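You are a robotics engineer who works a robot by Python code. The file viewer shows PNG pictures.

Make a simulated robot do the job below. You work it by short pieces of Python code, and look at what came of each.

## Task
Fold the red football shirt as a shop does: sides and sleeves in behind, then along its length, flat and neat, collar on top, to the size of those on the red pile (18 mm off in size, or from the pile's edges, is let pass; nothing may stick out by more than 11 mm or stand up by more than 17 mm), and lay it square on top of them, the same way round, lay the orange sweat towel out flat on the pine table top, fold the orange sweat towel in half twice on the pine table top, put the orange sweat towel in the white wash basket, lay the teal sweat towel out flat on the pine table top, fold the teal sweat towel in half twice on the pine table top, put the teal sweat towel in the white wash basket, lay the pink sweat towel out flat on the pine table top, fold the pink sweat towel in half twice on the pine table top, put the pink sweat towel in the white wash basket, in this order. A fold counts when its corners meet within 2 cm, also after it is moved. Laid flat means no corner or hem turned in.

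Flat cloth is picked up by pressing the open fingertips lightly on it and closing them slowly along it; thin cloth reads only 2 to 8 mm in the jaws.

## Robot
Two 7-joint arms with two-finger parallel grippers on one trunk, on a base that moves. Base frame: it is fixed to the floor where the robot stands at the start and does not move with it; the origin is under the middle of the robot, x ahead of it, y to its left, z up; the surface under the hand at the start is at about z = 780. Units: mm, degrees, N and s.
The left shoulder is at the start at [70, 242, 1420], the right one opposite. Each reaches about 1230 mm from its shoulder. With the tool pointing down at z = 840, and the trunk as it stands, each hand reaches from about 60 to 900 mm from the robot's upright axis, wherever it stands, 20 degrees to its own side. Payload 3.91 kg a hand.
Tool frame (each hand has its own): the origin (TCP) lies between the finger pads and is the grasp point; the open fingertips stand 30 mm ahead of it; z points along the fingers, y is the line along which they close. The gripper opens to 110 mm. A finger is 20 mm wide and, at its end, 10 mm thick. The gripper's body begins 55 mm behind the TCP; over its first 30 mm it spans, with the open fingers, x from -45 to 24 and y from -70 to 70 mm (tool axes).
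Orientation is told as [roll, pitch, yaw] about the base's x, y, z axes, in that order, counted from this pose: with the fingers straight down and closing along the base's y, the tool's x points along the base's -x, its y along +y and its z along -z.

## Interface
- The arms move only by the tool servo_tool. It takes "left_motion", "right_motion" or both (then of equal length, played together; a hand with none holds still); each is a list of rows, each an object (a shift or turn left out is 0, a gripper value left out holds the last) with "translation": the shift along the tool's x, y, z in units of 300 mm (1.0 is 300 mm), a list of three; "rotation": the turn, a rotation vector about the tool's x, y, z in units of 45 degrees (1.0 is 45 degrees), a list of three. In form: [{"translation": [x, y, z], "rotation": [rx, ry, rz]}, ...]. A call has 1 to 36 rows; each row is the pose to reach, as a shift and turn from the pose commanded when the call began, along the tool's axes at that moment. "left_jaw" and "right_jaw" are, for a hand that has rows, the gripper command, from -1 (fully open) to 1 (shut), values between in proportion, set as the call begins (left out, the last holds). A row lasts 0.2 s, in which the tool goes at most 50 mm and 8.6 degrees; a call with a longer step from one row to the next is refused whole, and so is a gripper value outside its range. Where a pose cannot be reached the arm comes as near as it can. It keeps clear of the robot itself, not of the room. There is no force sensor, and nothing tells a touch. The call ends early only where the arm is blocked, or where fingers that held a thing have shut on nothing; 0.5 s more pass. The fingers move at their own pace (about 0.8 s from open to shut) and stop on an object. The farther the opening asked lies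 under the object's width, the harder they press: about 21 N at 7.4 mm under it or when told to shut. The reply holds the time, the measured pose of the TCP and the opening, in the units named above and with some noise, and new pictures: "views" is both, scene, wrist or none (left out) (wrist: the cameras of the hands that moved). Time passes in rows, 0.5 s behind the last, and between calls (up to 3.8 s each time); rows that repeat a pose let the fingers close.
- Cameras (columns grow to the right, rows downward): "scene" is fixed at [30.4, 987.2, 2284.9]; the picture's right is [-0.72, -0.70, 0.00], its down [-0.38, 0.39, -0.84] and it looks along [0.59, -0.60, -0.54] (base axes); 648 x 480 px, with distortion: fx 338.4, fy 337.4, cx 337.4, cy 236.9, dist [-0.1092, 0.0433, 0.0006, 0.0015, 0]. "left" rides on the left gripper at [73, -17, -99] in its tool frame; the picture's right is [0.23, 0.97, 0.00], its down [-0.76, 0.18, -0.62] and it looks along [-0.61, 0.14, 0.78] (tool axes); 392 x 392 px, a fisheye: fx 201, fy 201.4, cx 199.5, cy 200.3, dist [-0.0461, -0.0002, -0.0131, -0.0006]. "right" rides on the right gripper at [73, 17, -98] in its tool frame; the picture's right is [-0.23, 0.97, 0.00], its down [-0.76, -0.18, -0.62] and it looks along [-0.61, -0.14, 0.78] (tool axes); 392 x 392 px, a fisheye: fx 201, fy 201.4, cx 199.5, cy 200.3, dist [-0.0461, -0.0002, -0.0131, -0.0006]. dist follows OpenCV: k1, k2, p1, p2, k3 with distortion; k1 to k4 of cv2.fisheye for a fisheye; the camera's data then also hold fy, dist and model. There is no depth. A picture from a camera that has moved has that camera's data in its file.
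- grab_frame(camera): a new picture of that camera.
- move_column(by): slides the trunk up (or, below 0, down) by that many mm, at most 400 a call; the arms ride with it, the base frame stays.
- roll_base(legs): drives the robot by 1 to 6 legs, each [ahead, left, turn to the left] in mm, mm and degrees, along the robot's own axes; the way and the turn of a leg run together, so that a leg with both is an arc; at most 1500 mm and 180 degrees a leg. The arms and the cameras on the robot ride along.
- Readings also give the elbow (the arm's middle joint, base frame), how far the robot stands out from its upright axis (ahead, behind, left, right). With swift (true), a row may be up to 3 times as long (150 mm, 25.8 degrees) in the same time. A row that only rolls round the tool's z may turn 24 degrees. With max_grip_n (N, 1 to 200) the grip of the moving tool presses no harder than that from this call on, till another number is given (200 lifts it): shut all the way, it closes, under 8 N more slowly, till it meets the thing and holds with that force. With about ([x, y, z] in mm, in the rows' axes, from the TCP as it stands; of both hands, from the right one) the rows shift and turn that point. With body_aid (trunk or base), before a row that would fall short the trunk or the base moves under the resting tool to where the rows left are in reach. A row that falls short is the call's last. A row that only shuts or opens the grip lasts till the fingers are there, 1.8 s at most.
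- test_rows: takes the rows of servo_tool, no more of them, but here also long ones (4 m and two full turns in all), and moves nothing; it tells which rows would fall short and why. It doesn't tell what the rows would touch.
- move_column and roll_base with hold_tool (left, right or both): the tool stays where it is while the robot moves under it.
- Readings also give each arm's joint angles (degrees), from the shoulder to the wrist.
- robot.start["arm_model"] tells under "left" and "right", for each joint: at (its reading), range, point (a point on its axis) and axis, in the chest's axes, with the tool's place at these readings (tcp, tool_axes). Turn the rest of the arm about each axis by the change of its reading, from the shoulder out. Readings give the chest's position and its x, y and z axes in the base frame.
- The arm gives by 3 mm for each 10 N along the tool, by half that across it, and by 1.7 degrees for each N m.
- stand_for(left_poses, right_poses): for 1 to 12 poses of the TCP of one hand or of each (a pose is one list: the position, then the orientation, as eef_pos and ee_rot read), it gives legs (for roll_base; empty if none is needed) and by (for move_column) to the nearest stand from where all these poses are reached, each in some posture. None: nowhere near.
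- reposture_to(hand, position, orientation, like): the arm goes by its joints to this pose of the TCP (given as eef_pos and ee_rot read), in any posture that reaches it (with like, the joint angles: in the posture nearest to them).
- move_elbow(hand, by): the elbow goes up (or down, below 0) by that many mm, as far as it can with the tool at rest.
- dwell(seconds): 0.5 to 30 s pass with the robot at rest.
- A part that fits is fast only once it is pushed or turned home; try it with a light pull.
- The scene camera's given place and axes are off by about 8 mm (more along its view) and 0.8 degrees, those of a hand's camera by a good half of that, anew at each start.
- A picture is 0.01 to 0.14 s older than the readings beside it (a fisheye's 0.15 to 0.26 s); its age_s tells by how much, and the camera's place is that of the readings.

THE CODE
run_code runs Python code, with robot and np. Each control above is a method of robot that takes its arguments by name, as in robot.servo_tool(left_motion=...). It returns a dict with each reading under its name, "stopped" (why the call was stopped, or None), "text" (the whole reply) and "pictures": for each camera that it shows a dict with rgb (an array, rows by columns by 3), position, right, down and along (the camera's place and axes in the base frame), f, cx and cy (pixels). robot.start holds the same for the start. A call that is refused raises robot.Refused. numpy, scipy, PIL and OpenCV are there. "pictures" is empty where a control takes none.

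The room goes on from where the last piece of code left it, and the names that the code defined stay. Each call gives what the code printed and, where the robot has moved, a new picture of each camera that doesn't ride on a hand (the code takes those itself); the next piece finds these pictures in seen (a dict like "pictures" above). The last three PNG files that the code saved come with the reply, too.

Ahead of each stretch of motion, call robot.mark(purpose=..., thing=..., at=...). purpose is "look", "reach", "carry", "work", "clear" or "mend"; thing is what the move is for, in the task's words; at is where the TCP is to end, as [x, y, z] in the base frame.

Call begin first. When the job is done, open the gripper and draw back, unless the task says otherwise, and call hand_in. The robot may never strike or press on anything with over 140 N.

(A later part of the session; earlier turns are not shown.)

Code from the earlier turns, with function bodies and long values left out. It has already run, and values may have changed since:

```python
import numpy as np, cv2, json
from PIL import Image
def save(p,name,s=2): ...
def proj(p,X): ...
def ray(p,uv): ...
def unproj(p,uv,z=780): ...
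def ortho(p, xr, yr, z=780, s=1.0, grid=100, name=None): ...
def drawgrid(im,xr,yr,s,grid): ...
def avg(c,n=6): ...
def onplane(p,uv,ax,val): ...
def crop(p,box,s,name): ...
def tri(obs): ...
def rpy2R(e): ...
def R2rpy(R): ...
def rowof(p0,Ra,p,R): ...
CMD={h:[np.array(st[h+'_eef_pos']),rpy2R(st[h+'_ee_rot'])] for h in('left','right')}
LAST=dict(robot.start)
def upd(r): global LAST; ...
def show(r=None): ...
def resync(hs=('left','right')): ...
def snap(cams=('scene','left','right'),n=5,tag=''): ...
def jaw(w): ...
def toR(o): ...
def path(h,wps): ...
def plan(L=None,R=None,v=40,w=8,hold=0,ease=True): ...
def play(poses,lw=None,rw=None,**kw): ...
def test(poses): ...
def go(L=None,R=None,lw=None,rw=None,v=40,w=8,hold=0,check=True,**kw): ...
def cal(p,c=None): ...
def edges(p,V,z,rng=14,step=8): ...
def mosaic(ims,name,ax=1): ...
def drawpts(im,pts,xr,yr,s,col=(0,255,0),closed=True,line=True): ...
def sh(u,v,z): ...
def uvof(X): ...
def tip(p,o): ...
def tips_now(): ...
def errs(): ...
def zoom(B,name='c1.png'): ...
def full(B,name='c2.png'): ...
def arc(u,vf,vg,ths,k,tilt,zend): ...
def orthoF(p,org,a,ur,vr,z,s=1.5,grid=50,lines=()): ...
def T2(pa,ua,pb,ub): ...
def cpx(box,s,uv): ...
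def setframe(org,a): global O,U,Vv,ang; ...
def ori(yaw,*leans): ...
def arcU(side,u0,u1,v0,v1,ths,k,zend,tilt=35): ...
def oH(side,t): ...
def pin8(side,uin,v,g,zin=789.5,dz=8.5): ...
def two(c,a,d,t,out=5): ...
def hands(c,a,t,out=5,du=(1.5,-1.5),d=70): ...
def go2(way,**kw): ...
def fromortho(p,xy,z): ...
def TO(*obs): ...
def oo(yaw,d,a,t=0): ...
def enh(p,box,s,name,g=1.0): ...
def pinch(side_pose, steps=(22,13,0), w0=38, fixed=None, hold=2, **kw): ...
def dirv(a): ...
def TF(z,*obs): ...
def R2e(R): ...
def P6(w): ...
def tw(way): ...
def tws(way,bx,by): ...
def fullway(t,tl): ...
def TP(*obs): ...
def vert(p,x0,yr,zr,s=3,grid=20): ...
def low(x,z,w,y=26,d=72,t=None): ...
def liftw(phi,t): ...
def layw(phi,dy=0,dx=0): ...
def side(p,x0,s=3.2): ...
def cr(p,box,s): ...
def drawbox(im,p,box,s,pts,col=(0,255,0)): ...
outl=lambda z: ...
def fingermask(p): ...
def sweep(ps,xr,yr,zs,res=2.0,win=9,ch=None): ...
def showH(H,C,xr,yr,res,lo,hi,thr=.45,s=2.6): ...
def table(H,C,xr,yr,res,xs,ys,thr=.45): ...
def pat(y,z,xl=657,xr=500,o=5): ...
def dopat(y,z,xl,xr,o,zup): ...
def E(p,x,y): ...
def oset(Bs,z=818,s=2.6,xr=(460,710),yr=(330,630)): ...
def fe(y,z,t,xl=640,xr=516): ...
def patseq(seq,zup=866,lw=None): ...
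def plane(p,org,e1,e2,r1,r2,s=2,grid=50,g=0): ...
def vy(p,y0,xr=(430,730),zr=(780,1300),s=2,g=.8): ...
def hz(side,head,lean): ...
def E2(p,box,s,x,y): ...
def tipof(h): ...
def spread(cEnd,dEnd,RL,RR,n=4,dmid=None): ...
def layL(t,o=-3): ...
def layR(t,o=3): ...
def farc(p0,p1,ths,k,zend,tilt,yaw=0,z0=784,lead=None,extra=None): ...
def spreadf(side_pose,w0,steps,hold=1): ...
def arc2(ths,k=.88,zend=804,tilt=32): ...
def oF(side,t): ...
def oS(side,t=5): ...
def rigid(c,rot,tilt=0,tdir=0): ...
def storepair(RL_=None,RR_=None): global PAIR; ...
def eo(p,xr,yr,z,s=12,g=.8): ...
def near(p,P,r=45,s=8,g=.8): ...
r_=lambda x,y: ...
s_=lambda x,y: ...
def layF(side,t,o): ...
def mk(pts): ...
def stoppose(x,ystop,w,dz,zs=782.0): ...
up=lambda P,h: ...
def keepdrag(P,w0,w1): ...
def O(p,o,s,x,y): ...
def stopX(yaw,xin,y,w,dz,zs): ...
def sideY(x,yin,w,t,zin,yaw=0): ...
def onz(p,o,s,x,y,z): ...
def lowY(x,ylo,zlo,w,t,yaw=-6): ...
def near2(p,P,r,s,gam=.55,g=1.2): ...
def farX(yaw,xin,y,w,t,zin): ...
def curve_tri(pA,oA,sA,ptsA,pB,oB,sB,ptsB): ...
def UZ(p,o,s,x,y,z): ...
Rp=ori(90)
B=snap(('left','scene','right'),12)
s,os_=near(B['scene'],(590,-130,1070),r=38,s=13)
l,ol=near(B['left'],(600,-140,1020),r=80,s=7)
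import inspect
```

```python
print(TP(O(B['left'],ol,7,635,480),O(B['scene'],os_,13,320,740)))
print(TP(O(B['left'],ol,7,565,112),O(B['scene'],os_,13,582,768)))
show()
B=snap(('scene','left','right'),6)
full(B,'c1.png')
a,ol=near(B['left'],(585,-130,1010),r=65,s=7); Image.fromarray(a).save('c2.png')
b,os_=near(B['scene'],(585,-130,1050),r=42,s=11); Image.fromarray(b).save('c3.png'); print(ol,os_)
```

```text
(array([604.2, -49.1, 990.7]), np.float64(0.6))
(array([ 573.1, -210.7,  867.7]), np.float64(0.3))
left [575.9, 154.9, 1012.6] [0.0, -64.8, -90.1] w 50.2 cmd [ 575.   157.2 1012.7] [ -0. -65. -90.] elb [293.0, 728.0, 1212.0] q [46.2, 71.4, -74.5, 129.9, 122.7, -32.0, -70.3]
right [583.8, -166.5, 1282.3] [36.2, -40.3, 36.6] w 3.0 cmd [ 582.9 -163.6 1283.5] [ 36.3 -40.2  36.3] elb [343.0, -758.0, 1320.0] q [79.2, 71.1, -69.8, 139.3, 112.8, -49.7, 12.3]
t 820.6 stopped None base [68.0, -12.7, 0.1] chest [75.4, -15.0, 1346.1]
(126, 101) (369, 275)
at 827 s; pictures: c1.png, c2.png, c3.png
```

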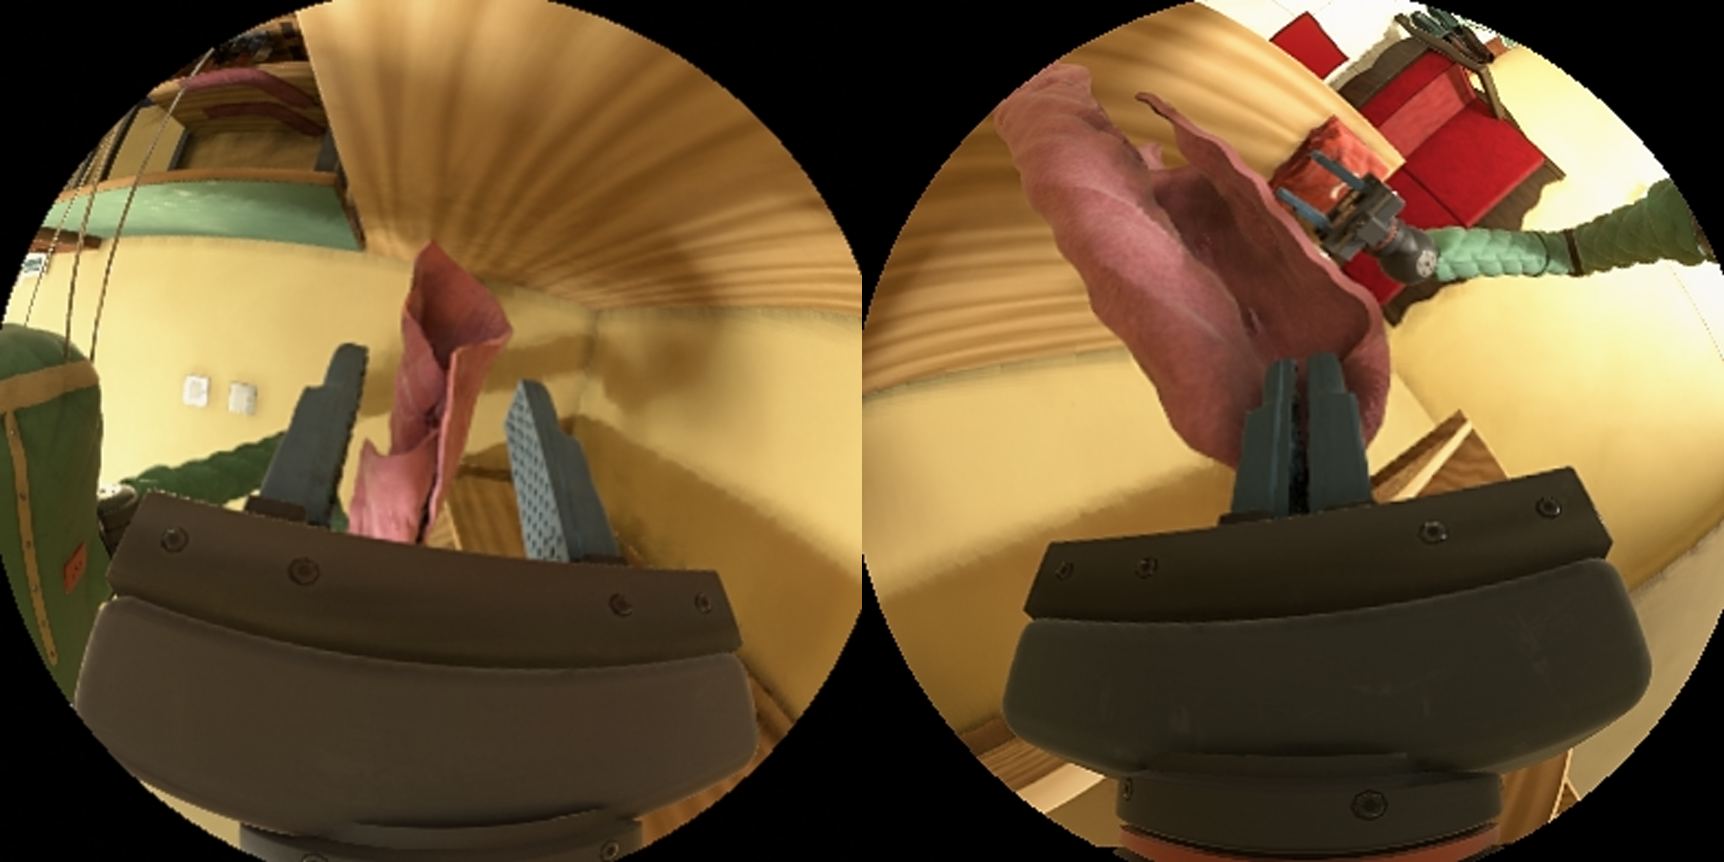

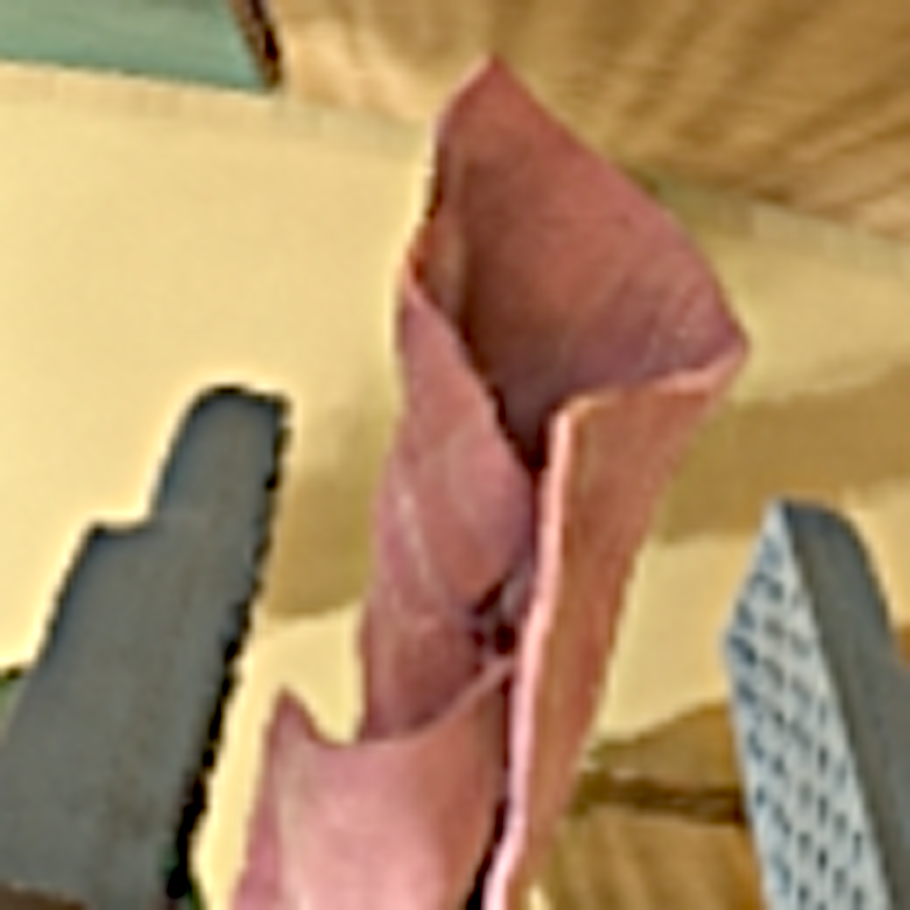

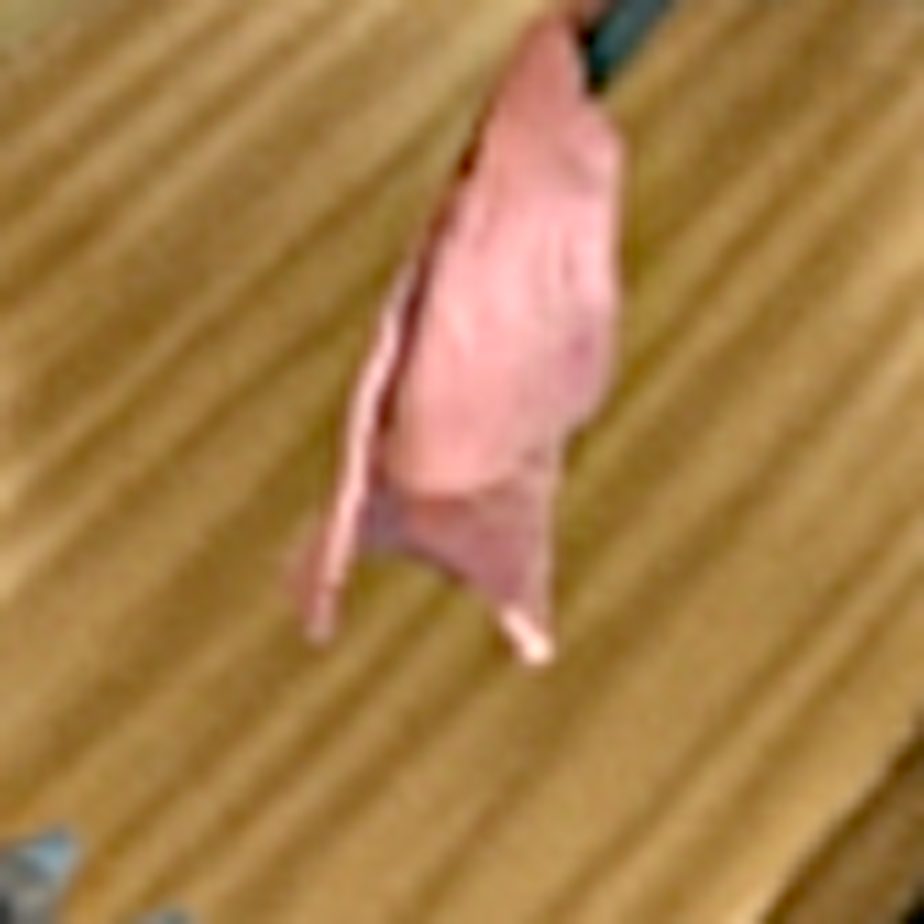

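```python
c,or_=near(B['right'],(600,-80,1010),r=65,s=7); Image.fromarray(c).save('c1.png'); print(or_)
P=TP(O(B['left'],ol,7,562,405),O(B['scene'],os_,11,320,635)); print(P)
for h in B: print(h, proj(cal(B[h]),np.array([P[0]])))
```

```text
(62, 0)
(array([602.8, -53.1, 988.8]), np.float64(1.2))
scene [[398.0022156  332.53281222]]
left [[207.04049629 159.08915158]]
right [[133.28643026  63.1467282 ]]
at 827 s; pictures: c1.png
```

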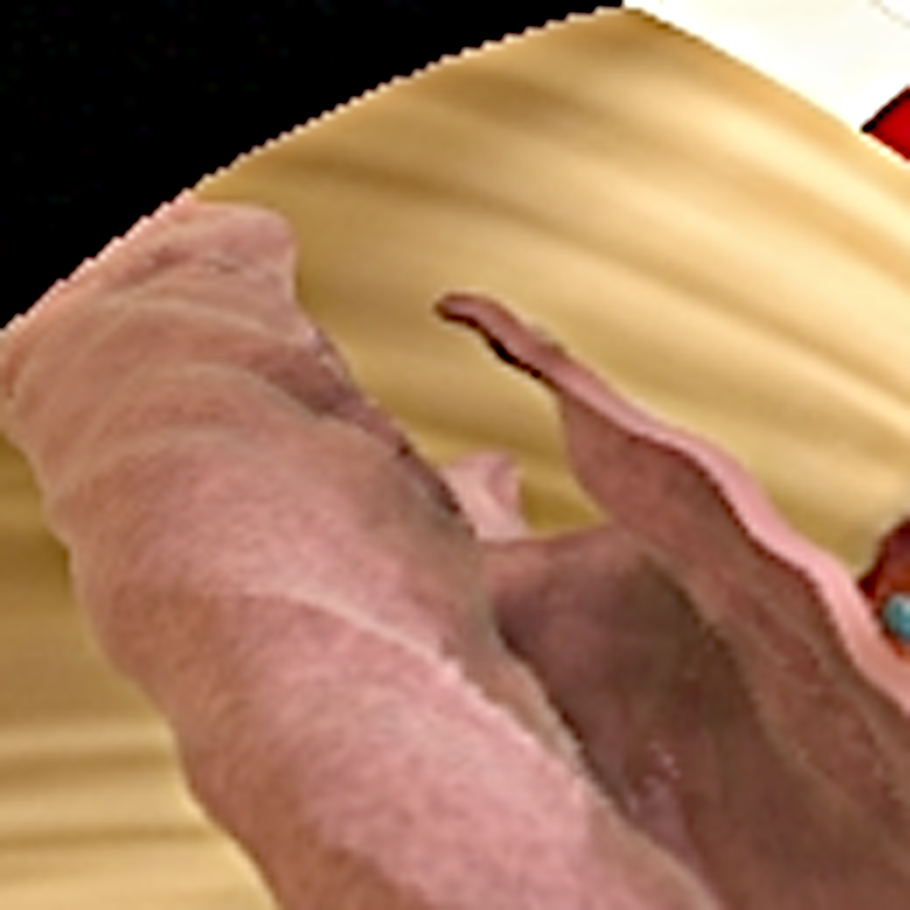

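```python
print('bend'); 
for q in [(290,570),(292,590),(300,545)]: print(q,TP(O(B['left'],ol,7,745,345),O(B['scene'],os_,11,*q)))
print('long edge')
curve_tri(B['left'],ol,7,[(552,470),(543,560),(525,660),(515,780),(495,890)],B['scene'],os_,11,[(320,635),(335,570),(352,490),(362,420),(385,340),(410,275)])
print('short hem')
curve_tri(B['left'],ol,7,[(610,395),(660,388),(710,375)],B['scene'],os_,11,[(320,640),(308,625),(298,600),(288,575)])
print(TP(O(B['left'],ol,7,287,690),O(B['right'],or_,7,440,305)))
print(TP(O(B['left'],ol,7,562,405),O(B['right'],or_,7,505,455)))
```

```text
bend
(290, 570) (array([651.7, -98.6, 960.9]), np.float64(0.1))
(292, 590) (array([646.5, -89.1, 960.9]), np.float64(1.4))
(300, 545) (array([ 656.9, -115.4,  959.9]), np.float64(0.4))
long edge
(552, 470) [321. 629.] (array([ 600.4,  -44.9, 1003.1]), np.float64(0.1))
(543, 560) [333. 580.] (array([ 604.1,  -54.6, 1025. ]), np.float64(0.1))
(525, 660) [344. 528.] (array([ 606.3,  -61.7, 1050.9]), np.float64(0.1))
(515, 780) [357. 458.] (array([ 611.4,  -71.7, 1084.1]), np.float64(0.1))
(495, 890) [369. 396.] (array([ 613.4,  -77.5, 1116.9]), np.float64(0.0))
short hem
(610, 395) [312. 630.] (array([612. , -57.7, 983.3]), np.float64(0.0))
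(660, 388) [302. 609.] (array([625.2, -68.3, 978.6]), np.float64(0.1))
(710, 375) [292. 584.] (array([640.6, -83. , 971.9]), np.float64(0.0))
(array([ 549.8, -158.9, 1093.1]), np.float64(1.6))
(array([602.8, -51.1, 989. ]), np.float64(1.3))
at 827 s; pictures: none, as the robot has not moved
```

```python
C=np.array([602.,-49.5,989.]); a_=np.array([.08,-.21,.97]); b_=np.array([.71,-.63,-.32])
T=C+22*b_+14*a_
for head in (-45,-52,-60):
    R=hz('left',head,70); d=R[:,2]
    ps=plan([tip(T-75*d,R),tip(T,R)],None,40,8,0); print(head,T,test(ps)[:300])
```

```text
-45 [618.74 -66.3  995.54] every row is in reach
-52 [618.74 -66.3  995.54] every row is in reach
-60 [618.74 -66.3  995.54] every row is in reach
at 827 s; pictures: scene
```

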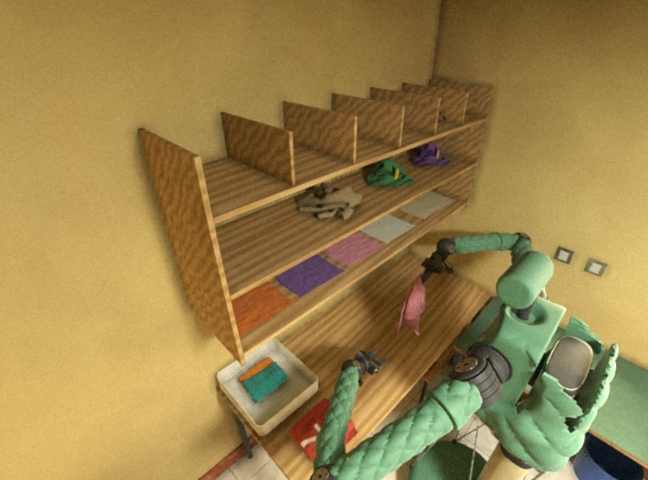

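```python
robot.mark(purpose='reach',thing='pink sweat towel',at=[float(x) for x in tip(T,hz('left',-50,70))[0]])
R=hz('left',-50,70); d=R[:,2]
go(L=[tip(T-70*d,R)],lw=40,v=46,w=8.4)
show()
B2=snap(('scene','left'),5)
a,ol2=near(B2['left'],T,r=75,s=6); Image.fromarray(a).save('c1.png')
b,os2=near(B2['scene'],(585,-100,1030),r=42,s=11); Image.fromarray(b).save('c2.png'); print(ol2,os2)
print((proj(cal(B2['left']),np.array([C,T,C+50*a_,C+50*b_]))-ol2)*6)
```

```text
left [558.7, 2.5, 1029.1] [-0.1, -70.0, -49.6] w 40.2 cmd [ 558.3    5.7 1029.7] [  0. -70. -50.] elb [292.0, 608.0, 993.0] q [20.8, 48.0, -58.4, 143.3, 6.3, -43.3, 38.3]
right [583.4, -167.2, 1282.5] [36.3, -40.3, 36.6] w 3.0 cmd [ 582.9 -163.6 1283.5] [ 36.3 -40.2  36.3] elb [344.0, -758.0, 1320.0] q [79.3, 71.0, -69.8, 139.2, 112.8, -49.7, 12.5]
t 829.8 stopped None base [68.0, -12.6, 0.1] chest [74.8, -16.5, 1345.7]
(126, 65) (365, 281)
[[463.88595929 416.41429977]
 [453.68234488 455.6743078 ]
 [372.58203376 698.59364379]
 [493.38642864 345.43690131]]
at 830 s; pictures: scene, c1.png, c2.png
```

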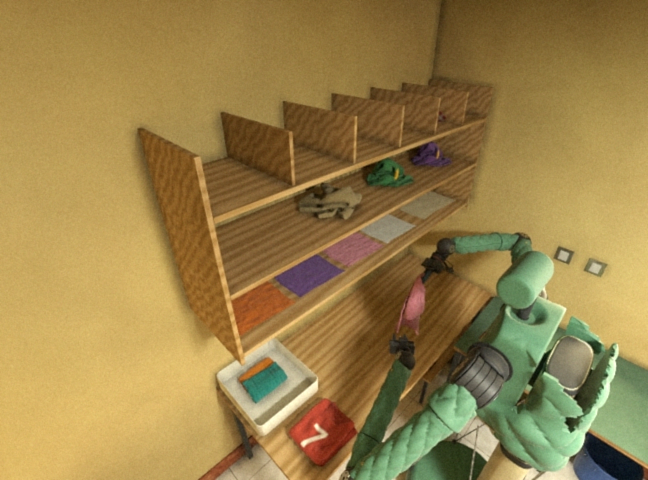

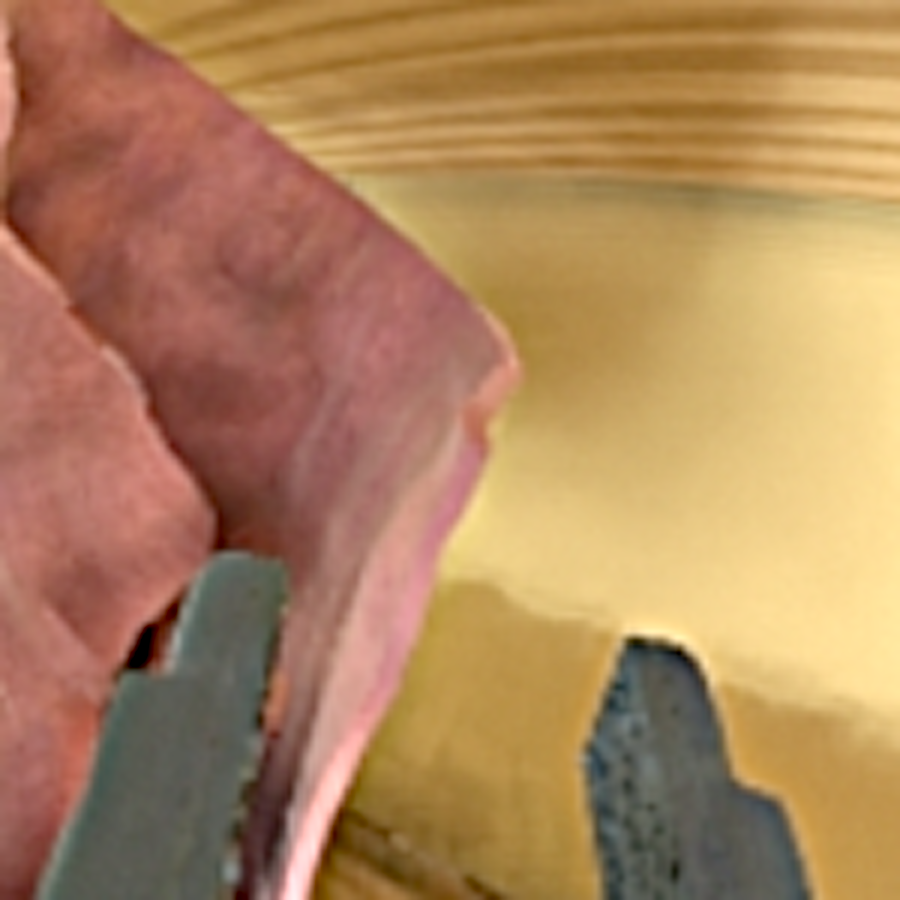

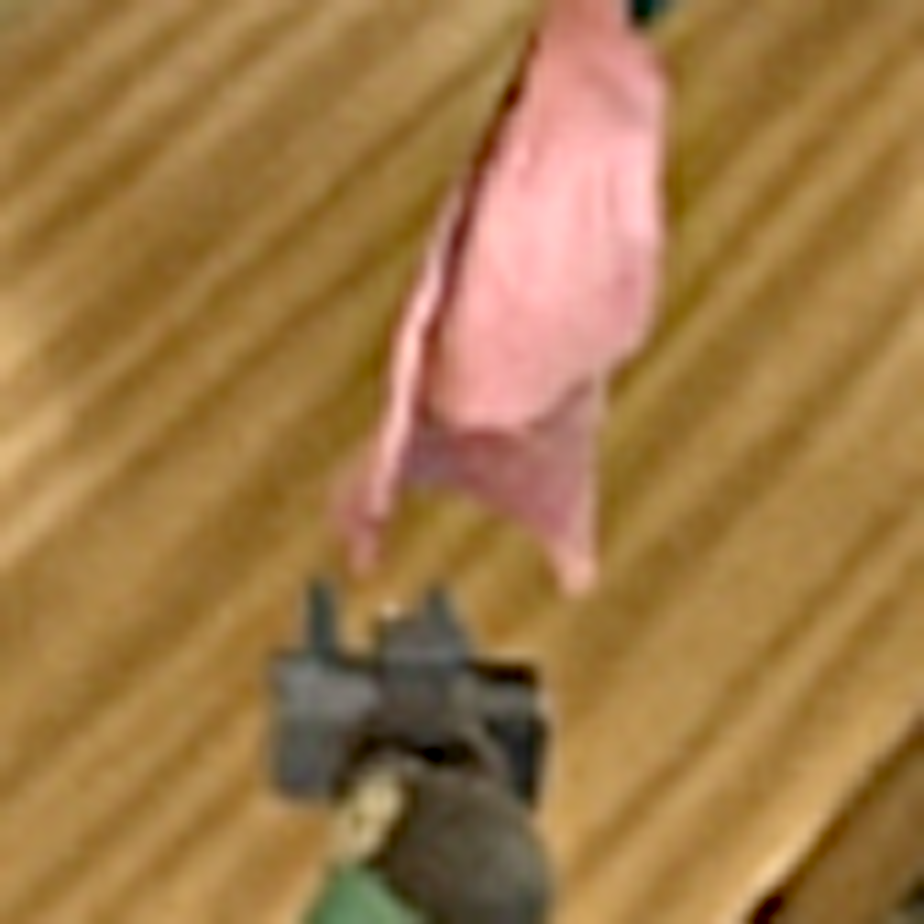

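```python
print(TP(O(B2['left'],ol2,6,474,415),O(B['left'],ol,7,562,405),O(B2['scene'],os2,11,363,565)))
T2=T+np.array([0.5,1,0])
go(L=[tip(T2,R)],v=35,check=False)
go(L=[tip(T2,R)],lw=0,hold=1,check=False)
show()
B2=snap(('scene','left','right'),5)
a,ol2=near(B2['left'],T,r=60,s=7); Image.fromarray(a).save('c1.png')
b,os2=near(B2['scene'],(585,-100,1030),r=42,s=11); Image.fromarray(b).save('c2.png'); print(ol2,os2)
c,or2=near(B2['right'],T,r=45,s=10); Image.fromarray(c).save('c3.png')
```

```text
(array([604. , -52.7, 988.9]), np.float64(2.1))
left [601.0, -46.3, 1006.0] [0.0, -70.0, -49.8] w 3.0 cmd [ 601.1  -43.7 1005.8] [  0. -70. -50.] elb [328.0, 555.0, 960.0] q [23.9, 40.7, -60.3, 136.3, 7.0, -43.8, 36.0]
right [583.3, -167.9, 1282.6] [36.3, -40.3, 36.5] w 3.0 cmd [ 582.9 -163.6 1283.5] [ 36.3 -40.2  36.3] elb [344.0, -758.0, 1320.0] q [79.3, 71.0, -69.8, 139.3, 112.8, -49.7, 12.6]
t 834.8 stopped None base [68.0, -12.7, -0.0] chest [75.2, -17.4, 1345.7]
(141, 113) (365, 281)
at 835 s; pictures: scene, c1.png, c2.png, c3.png
```

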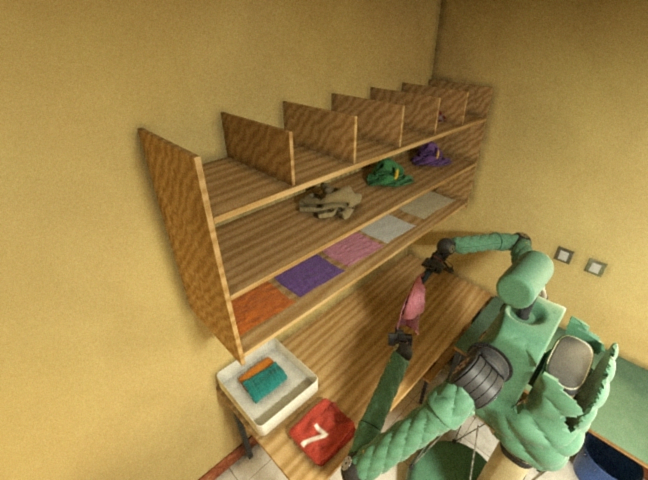

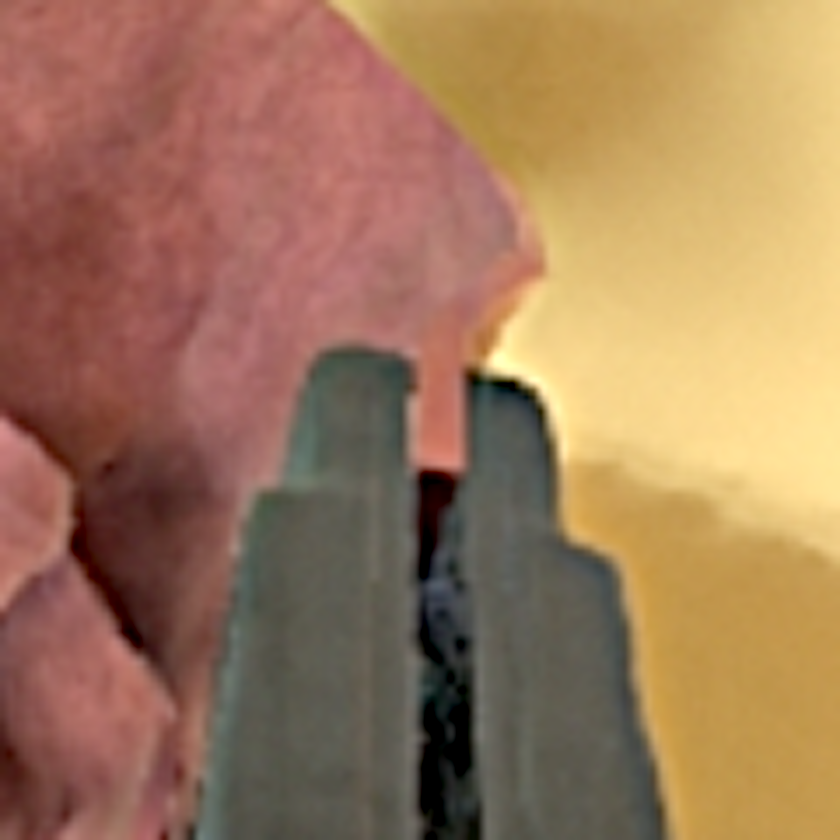

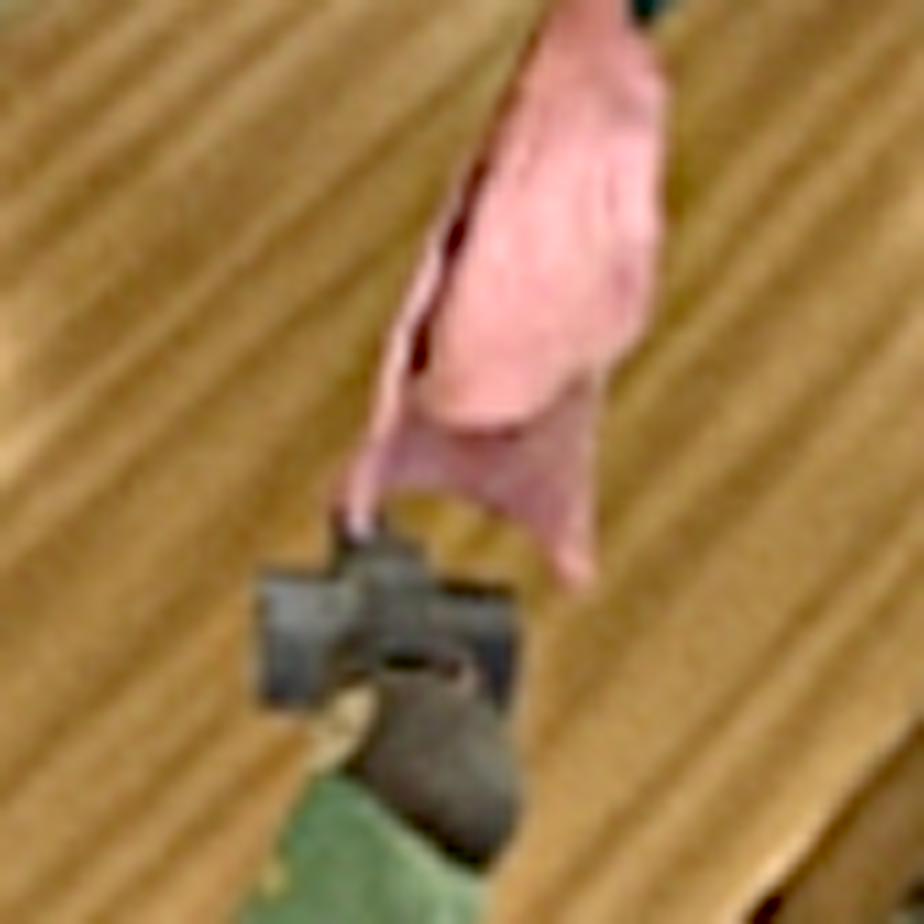

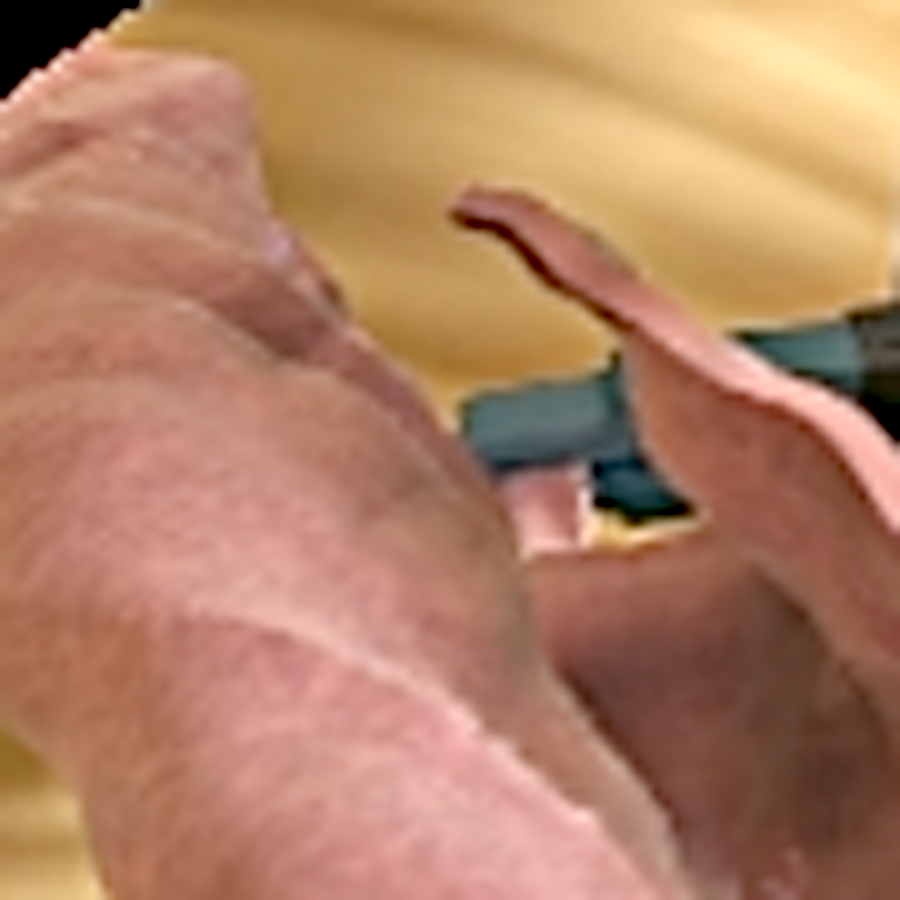

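```python
RLh=ori(-90,(90,50)); RRv=ori(90,(-90,65))
robot.mark(purpose='work',thing='pink sweat towel',at=[600.,133.,1294.])
way=[[tip((608,60,1130),ori(-72,(108,60))),tip((580,-160,1210),ori(70,(-92,55)))],[tip((600,110,1275),RLh),tip((578,-140,1150),ori(90,(-90,58)))]]
go2(way,v=42,w=8.4)
show()
B=snap(('scene','left','right'),5); full(B,'c1.png')
b,os_=near(B['scene'],(590,-20,1120),r=55,s=8); Image.fromarray(b).save('c2.png'); print(os_)
```

```text
left [599.8, 130.5, 1294.2] [0.3, -49.9, -90.0] w 3.0 cmd [ 600.   133.  1294.3] [ -0. -50. -90.] elb [377.0, 710.0, 1288.0] q [71.4, 66.3, -58.7, 135.9, 113.9, -58.6, -24.8]
right [578.3, -169.2, 1164.7] [-0.1, -57.9, 90.2] w 3.0 cmd [ 578.  -165.4 1165.9] [  0. -58.  90.] elb [318.0, -763.0, 1271.0] q [63.8, 72.4, -72.4, 137.7, 113.6, -40.9, -42.2]
t 837.5 stopped None base [67.9, -12.7, 0.1] chest [76.2, -15.8, 1347.2]
(344, 263)
at 838 s; pictures: scene, c1.png, c2.png
```

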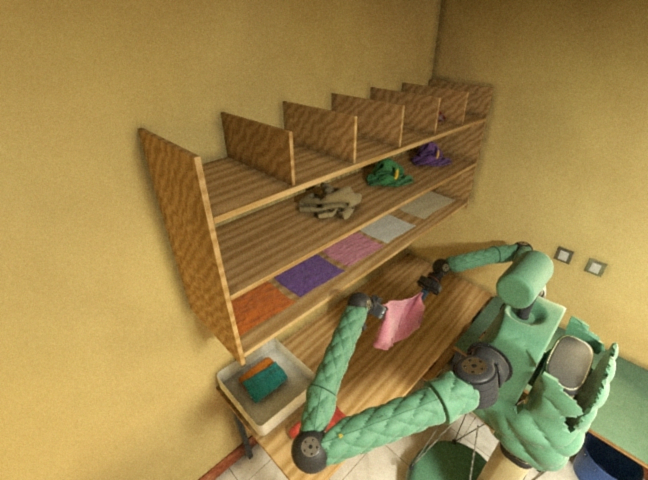

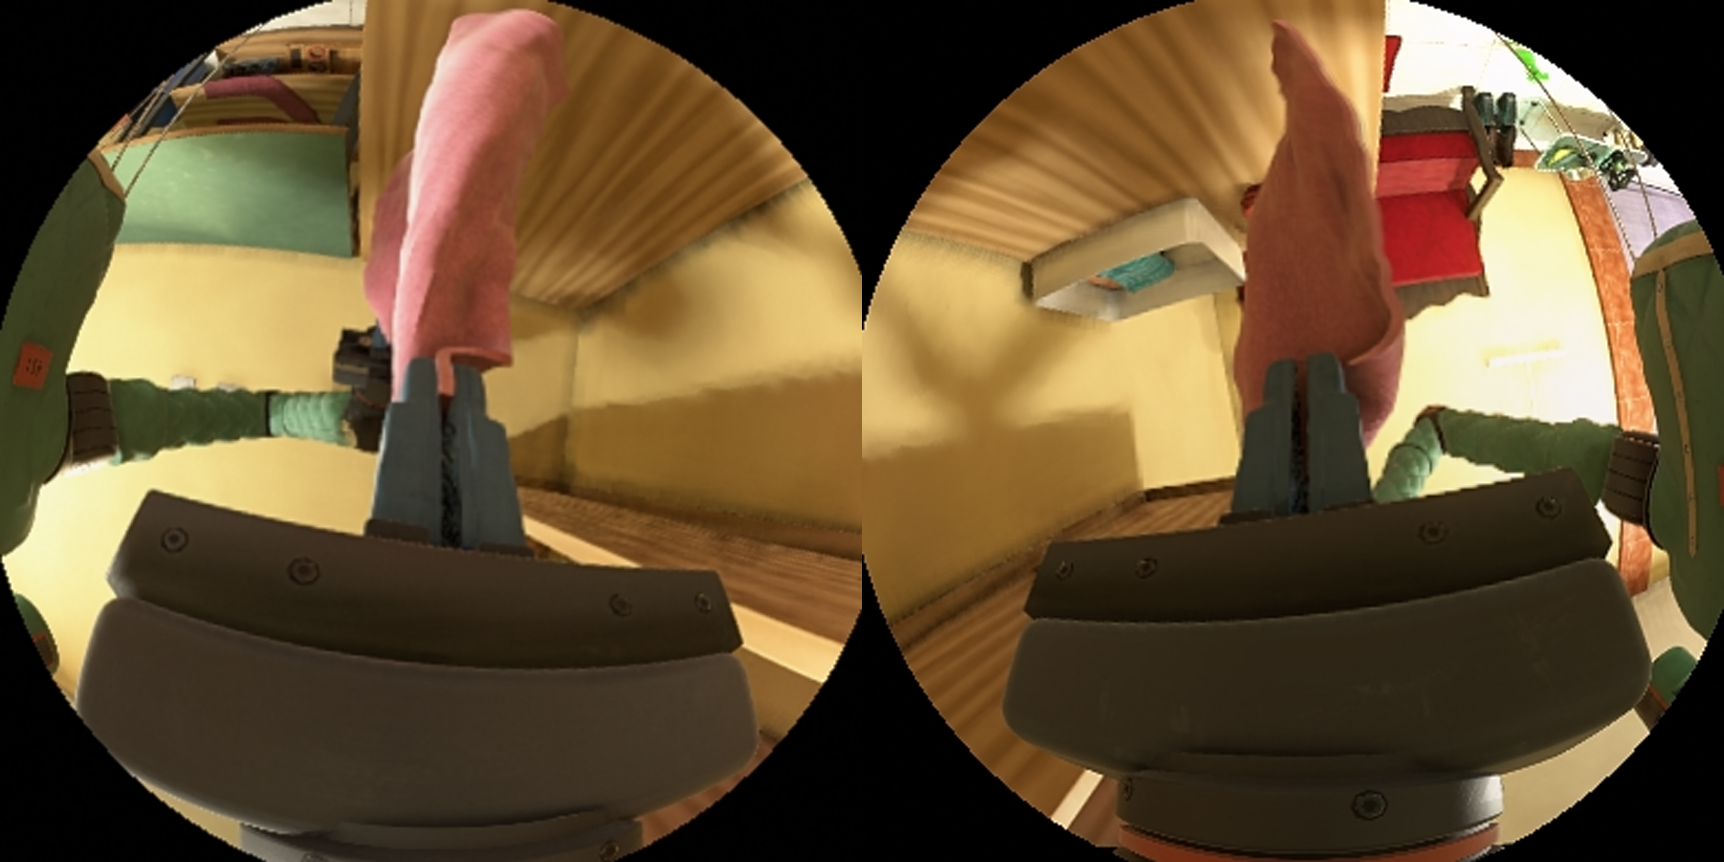

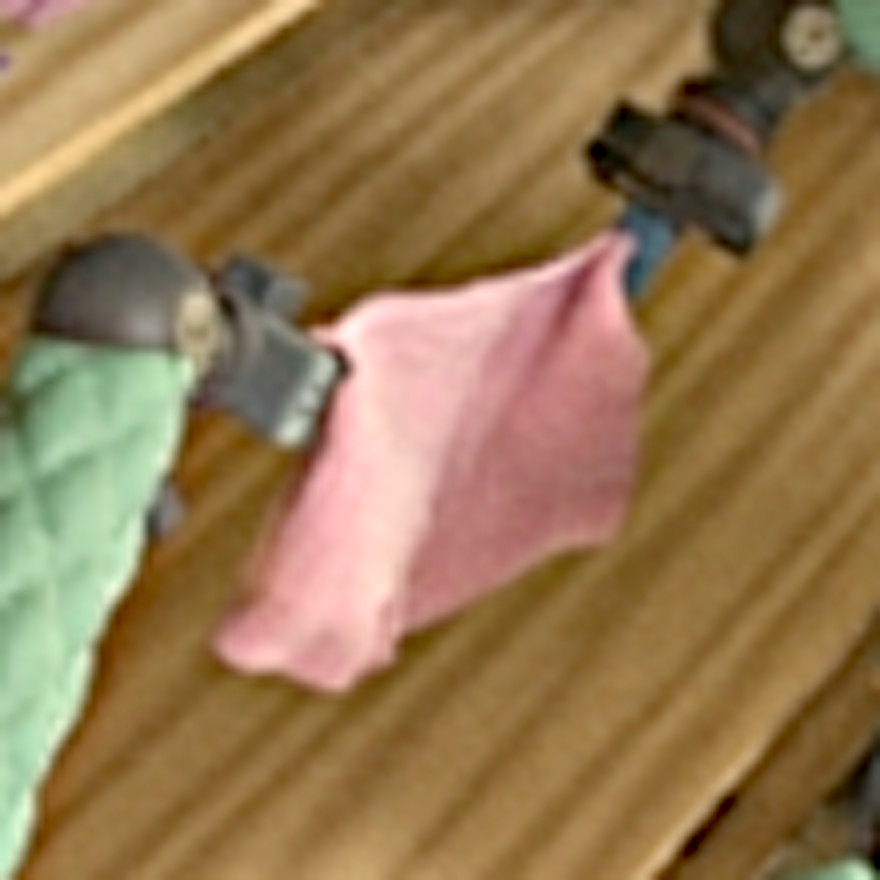

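```python
robot.mark(purpose='reach',thing='pink sweat towel',at=[575.,-187.,1012.])
R0=CMD['right'][1]
go(R=[tip((578,-128,1135),R0)],rw=44,hold=2,check=False)
go(R=[tip((578,-175,1130),ori(90,(-90,60))),tip((575,-160,1000),RRv)],v=44)
upd(robot.dwell(seconds=1.5))
show()
B=snap(('scene','left','right'),5); full(B,'c1.png')
b,os_=near(B['scene'],(600,60,1070),r=48,s=9); Image.fromarray(b).save('c2.png'); print(os_)
a,or_=near(B['right'],(600,70,1000),r=70,s=6); Image.fromarray(a).save('c3.png'); print(or_)
```

```text
left [599.4, 130.7, 1294.1] [0.3, -49.9, -90.0] w 3.0 cmd [ 600.   133.  1294.3] [ -8.  -0. 180.] elb [377.0, 710.0, 1287.0] q [71.4, 66.3, -58.6, 135.9, 113.9, -58.6, -24.6]
right [574.5, -189.7, 1012.6] [0.2, -65.2, 89.7] w 43.5 cmd [ 575.  -187.2 1012.7] [ 7.  0. -0.] elb [289.0, -761.0, 1215.0] q [46.8, 72.0, -75.3, 130.0, 124.2, -31.8, -71.7]
t 847.0 stopped None base [68.0, -12.7, -0.0] chest [75.7, -15.6, 1345.8]
(337, 286)
(128, 91)
at 847 s; pictures: scene, c1.png, c2.png, c3.png
```

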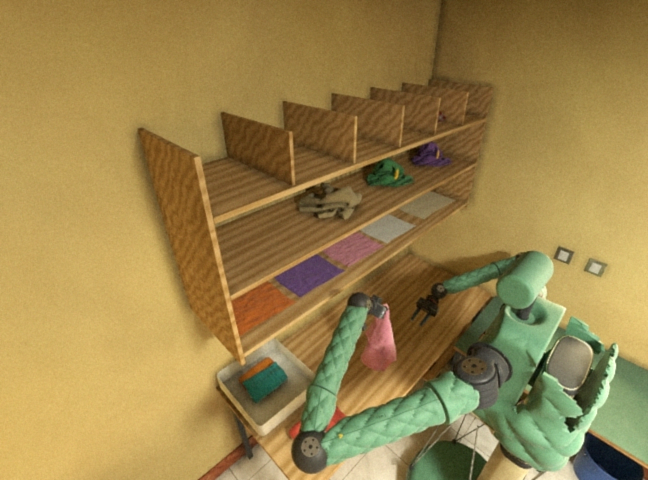

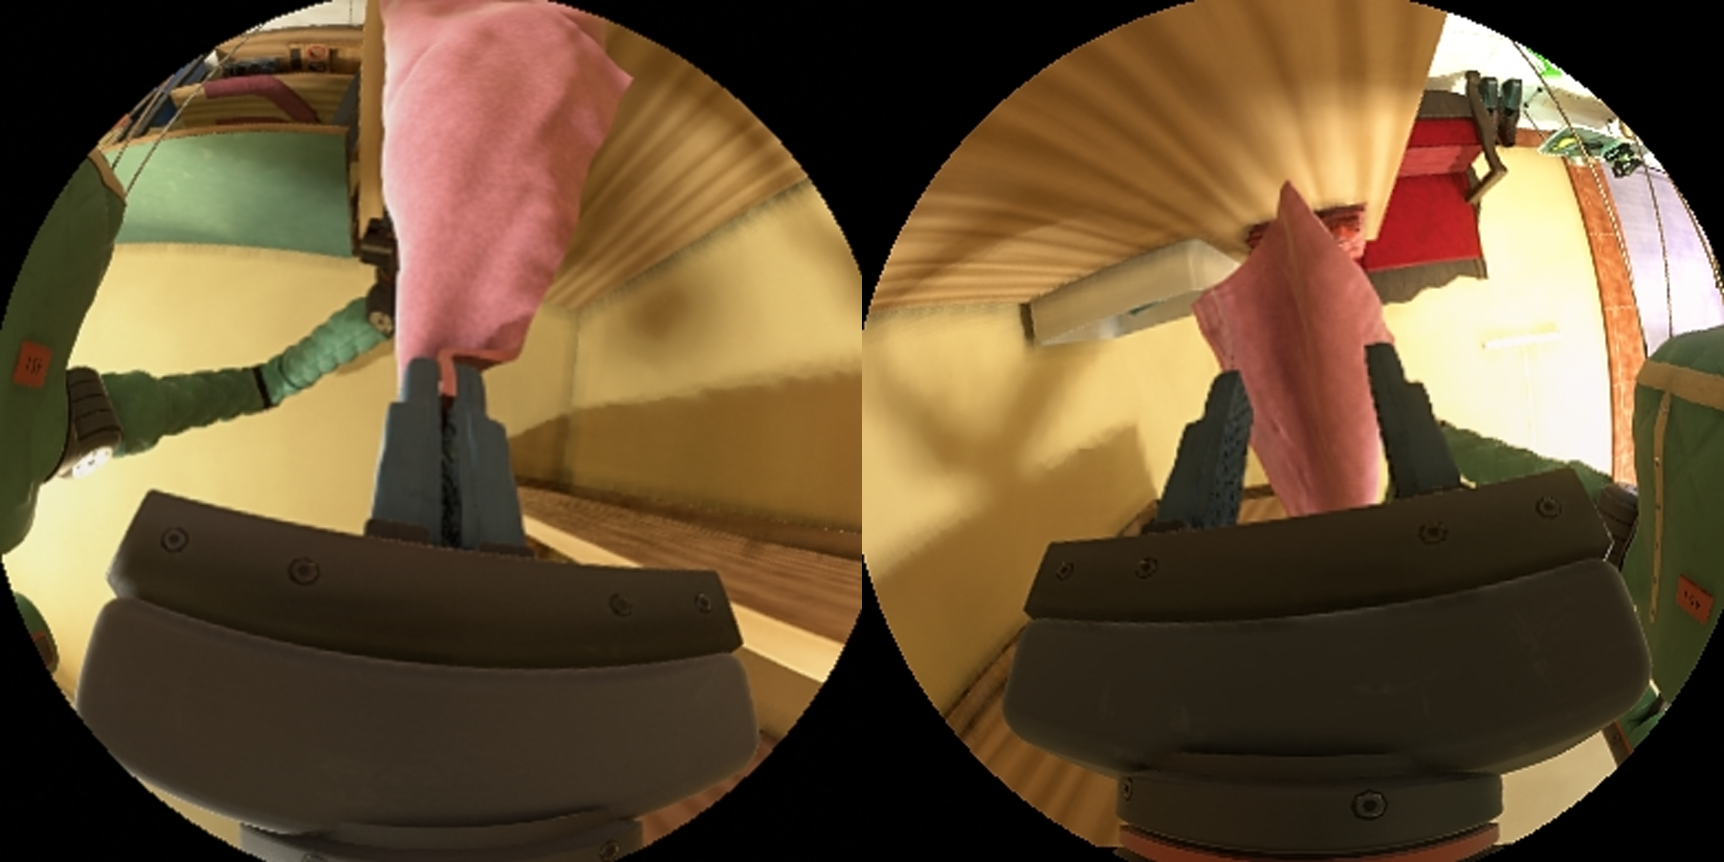

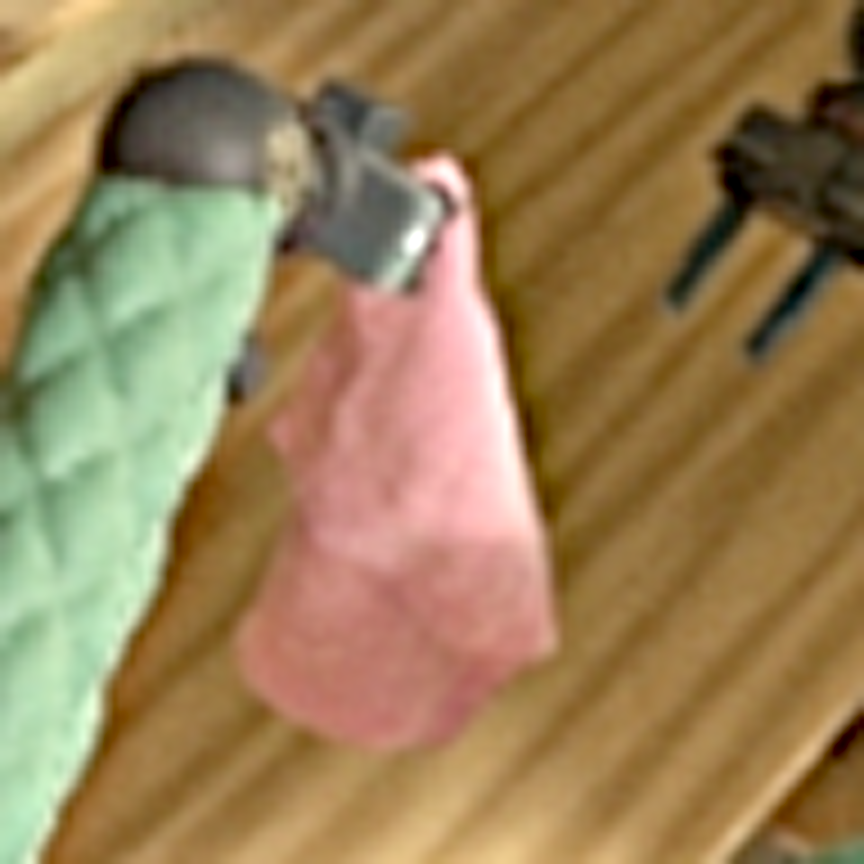

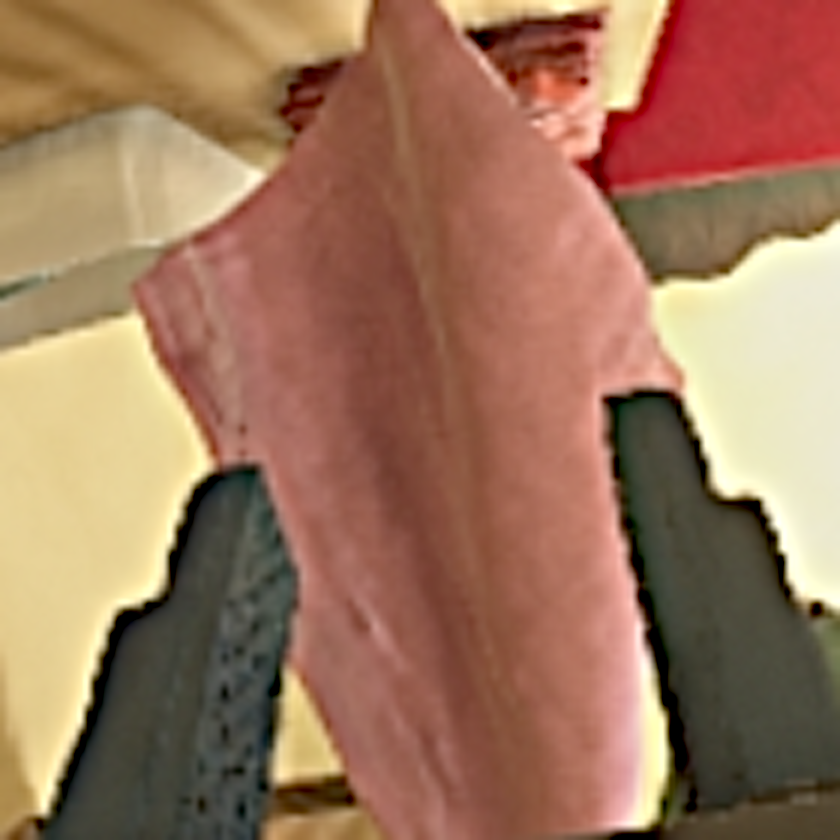

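```python
B=snap(('scene','left','right'),6)
b,os_=near(B['scene'],(600,60,1040),r=42,s=11); Image.fromarray(b).save('c2.png'); print(os_)
a,or_=near(B['right'],(590,70,975),r=75,s=6); Image.fromarray(a).save('c3.png'); print(or_)
l,ol=near(B['left'],(590,90,1000),r=80,s=6); Image.fromarray(l).save('c1.png'); print(ol)
```

```text
(343, 296)
(126, 72)
(143, 0)
at 851 s; pictures: c2.png, c3.png, c1.png
```

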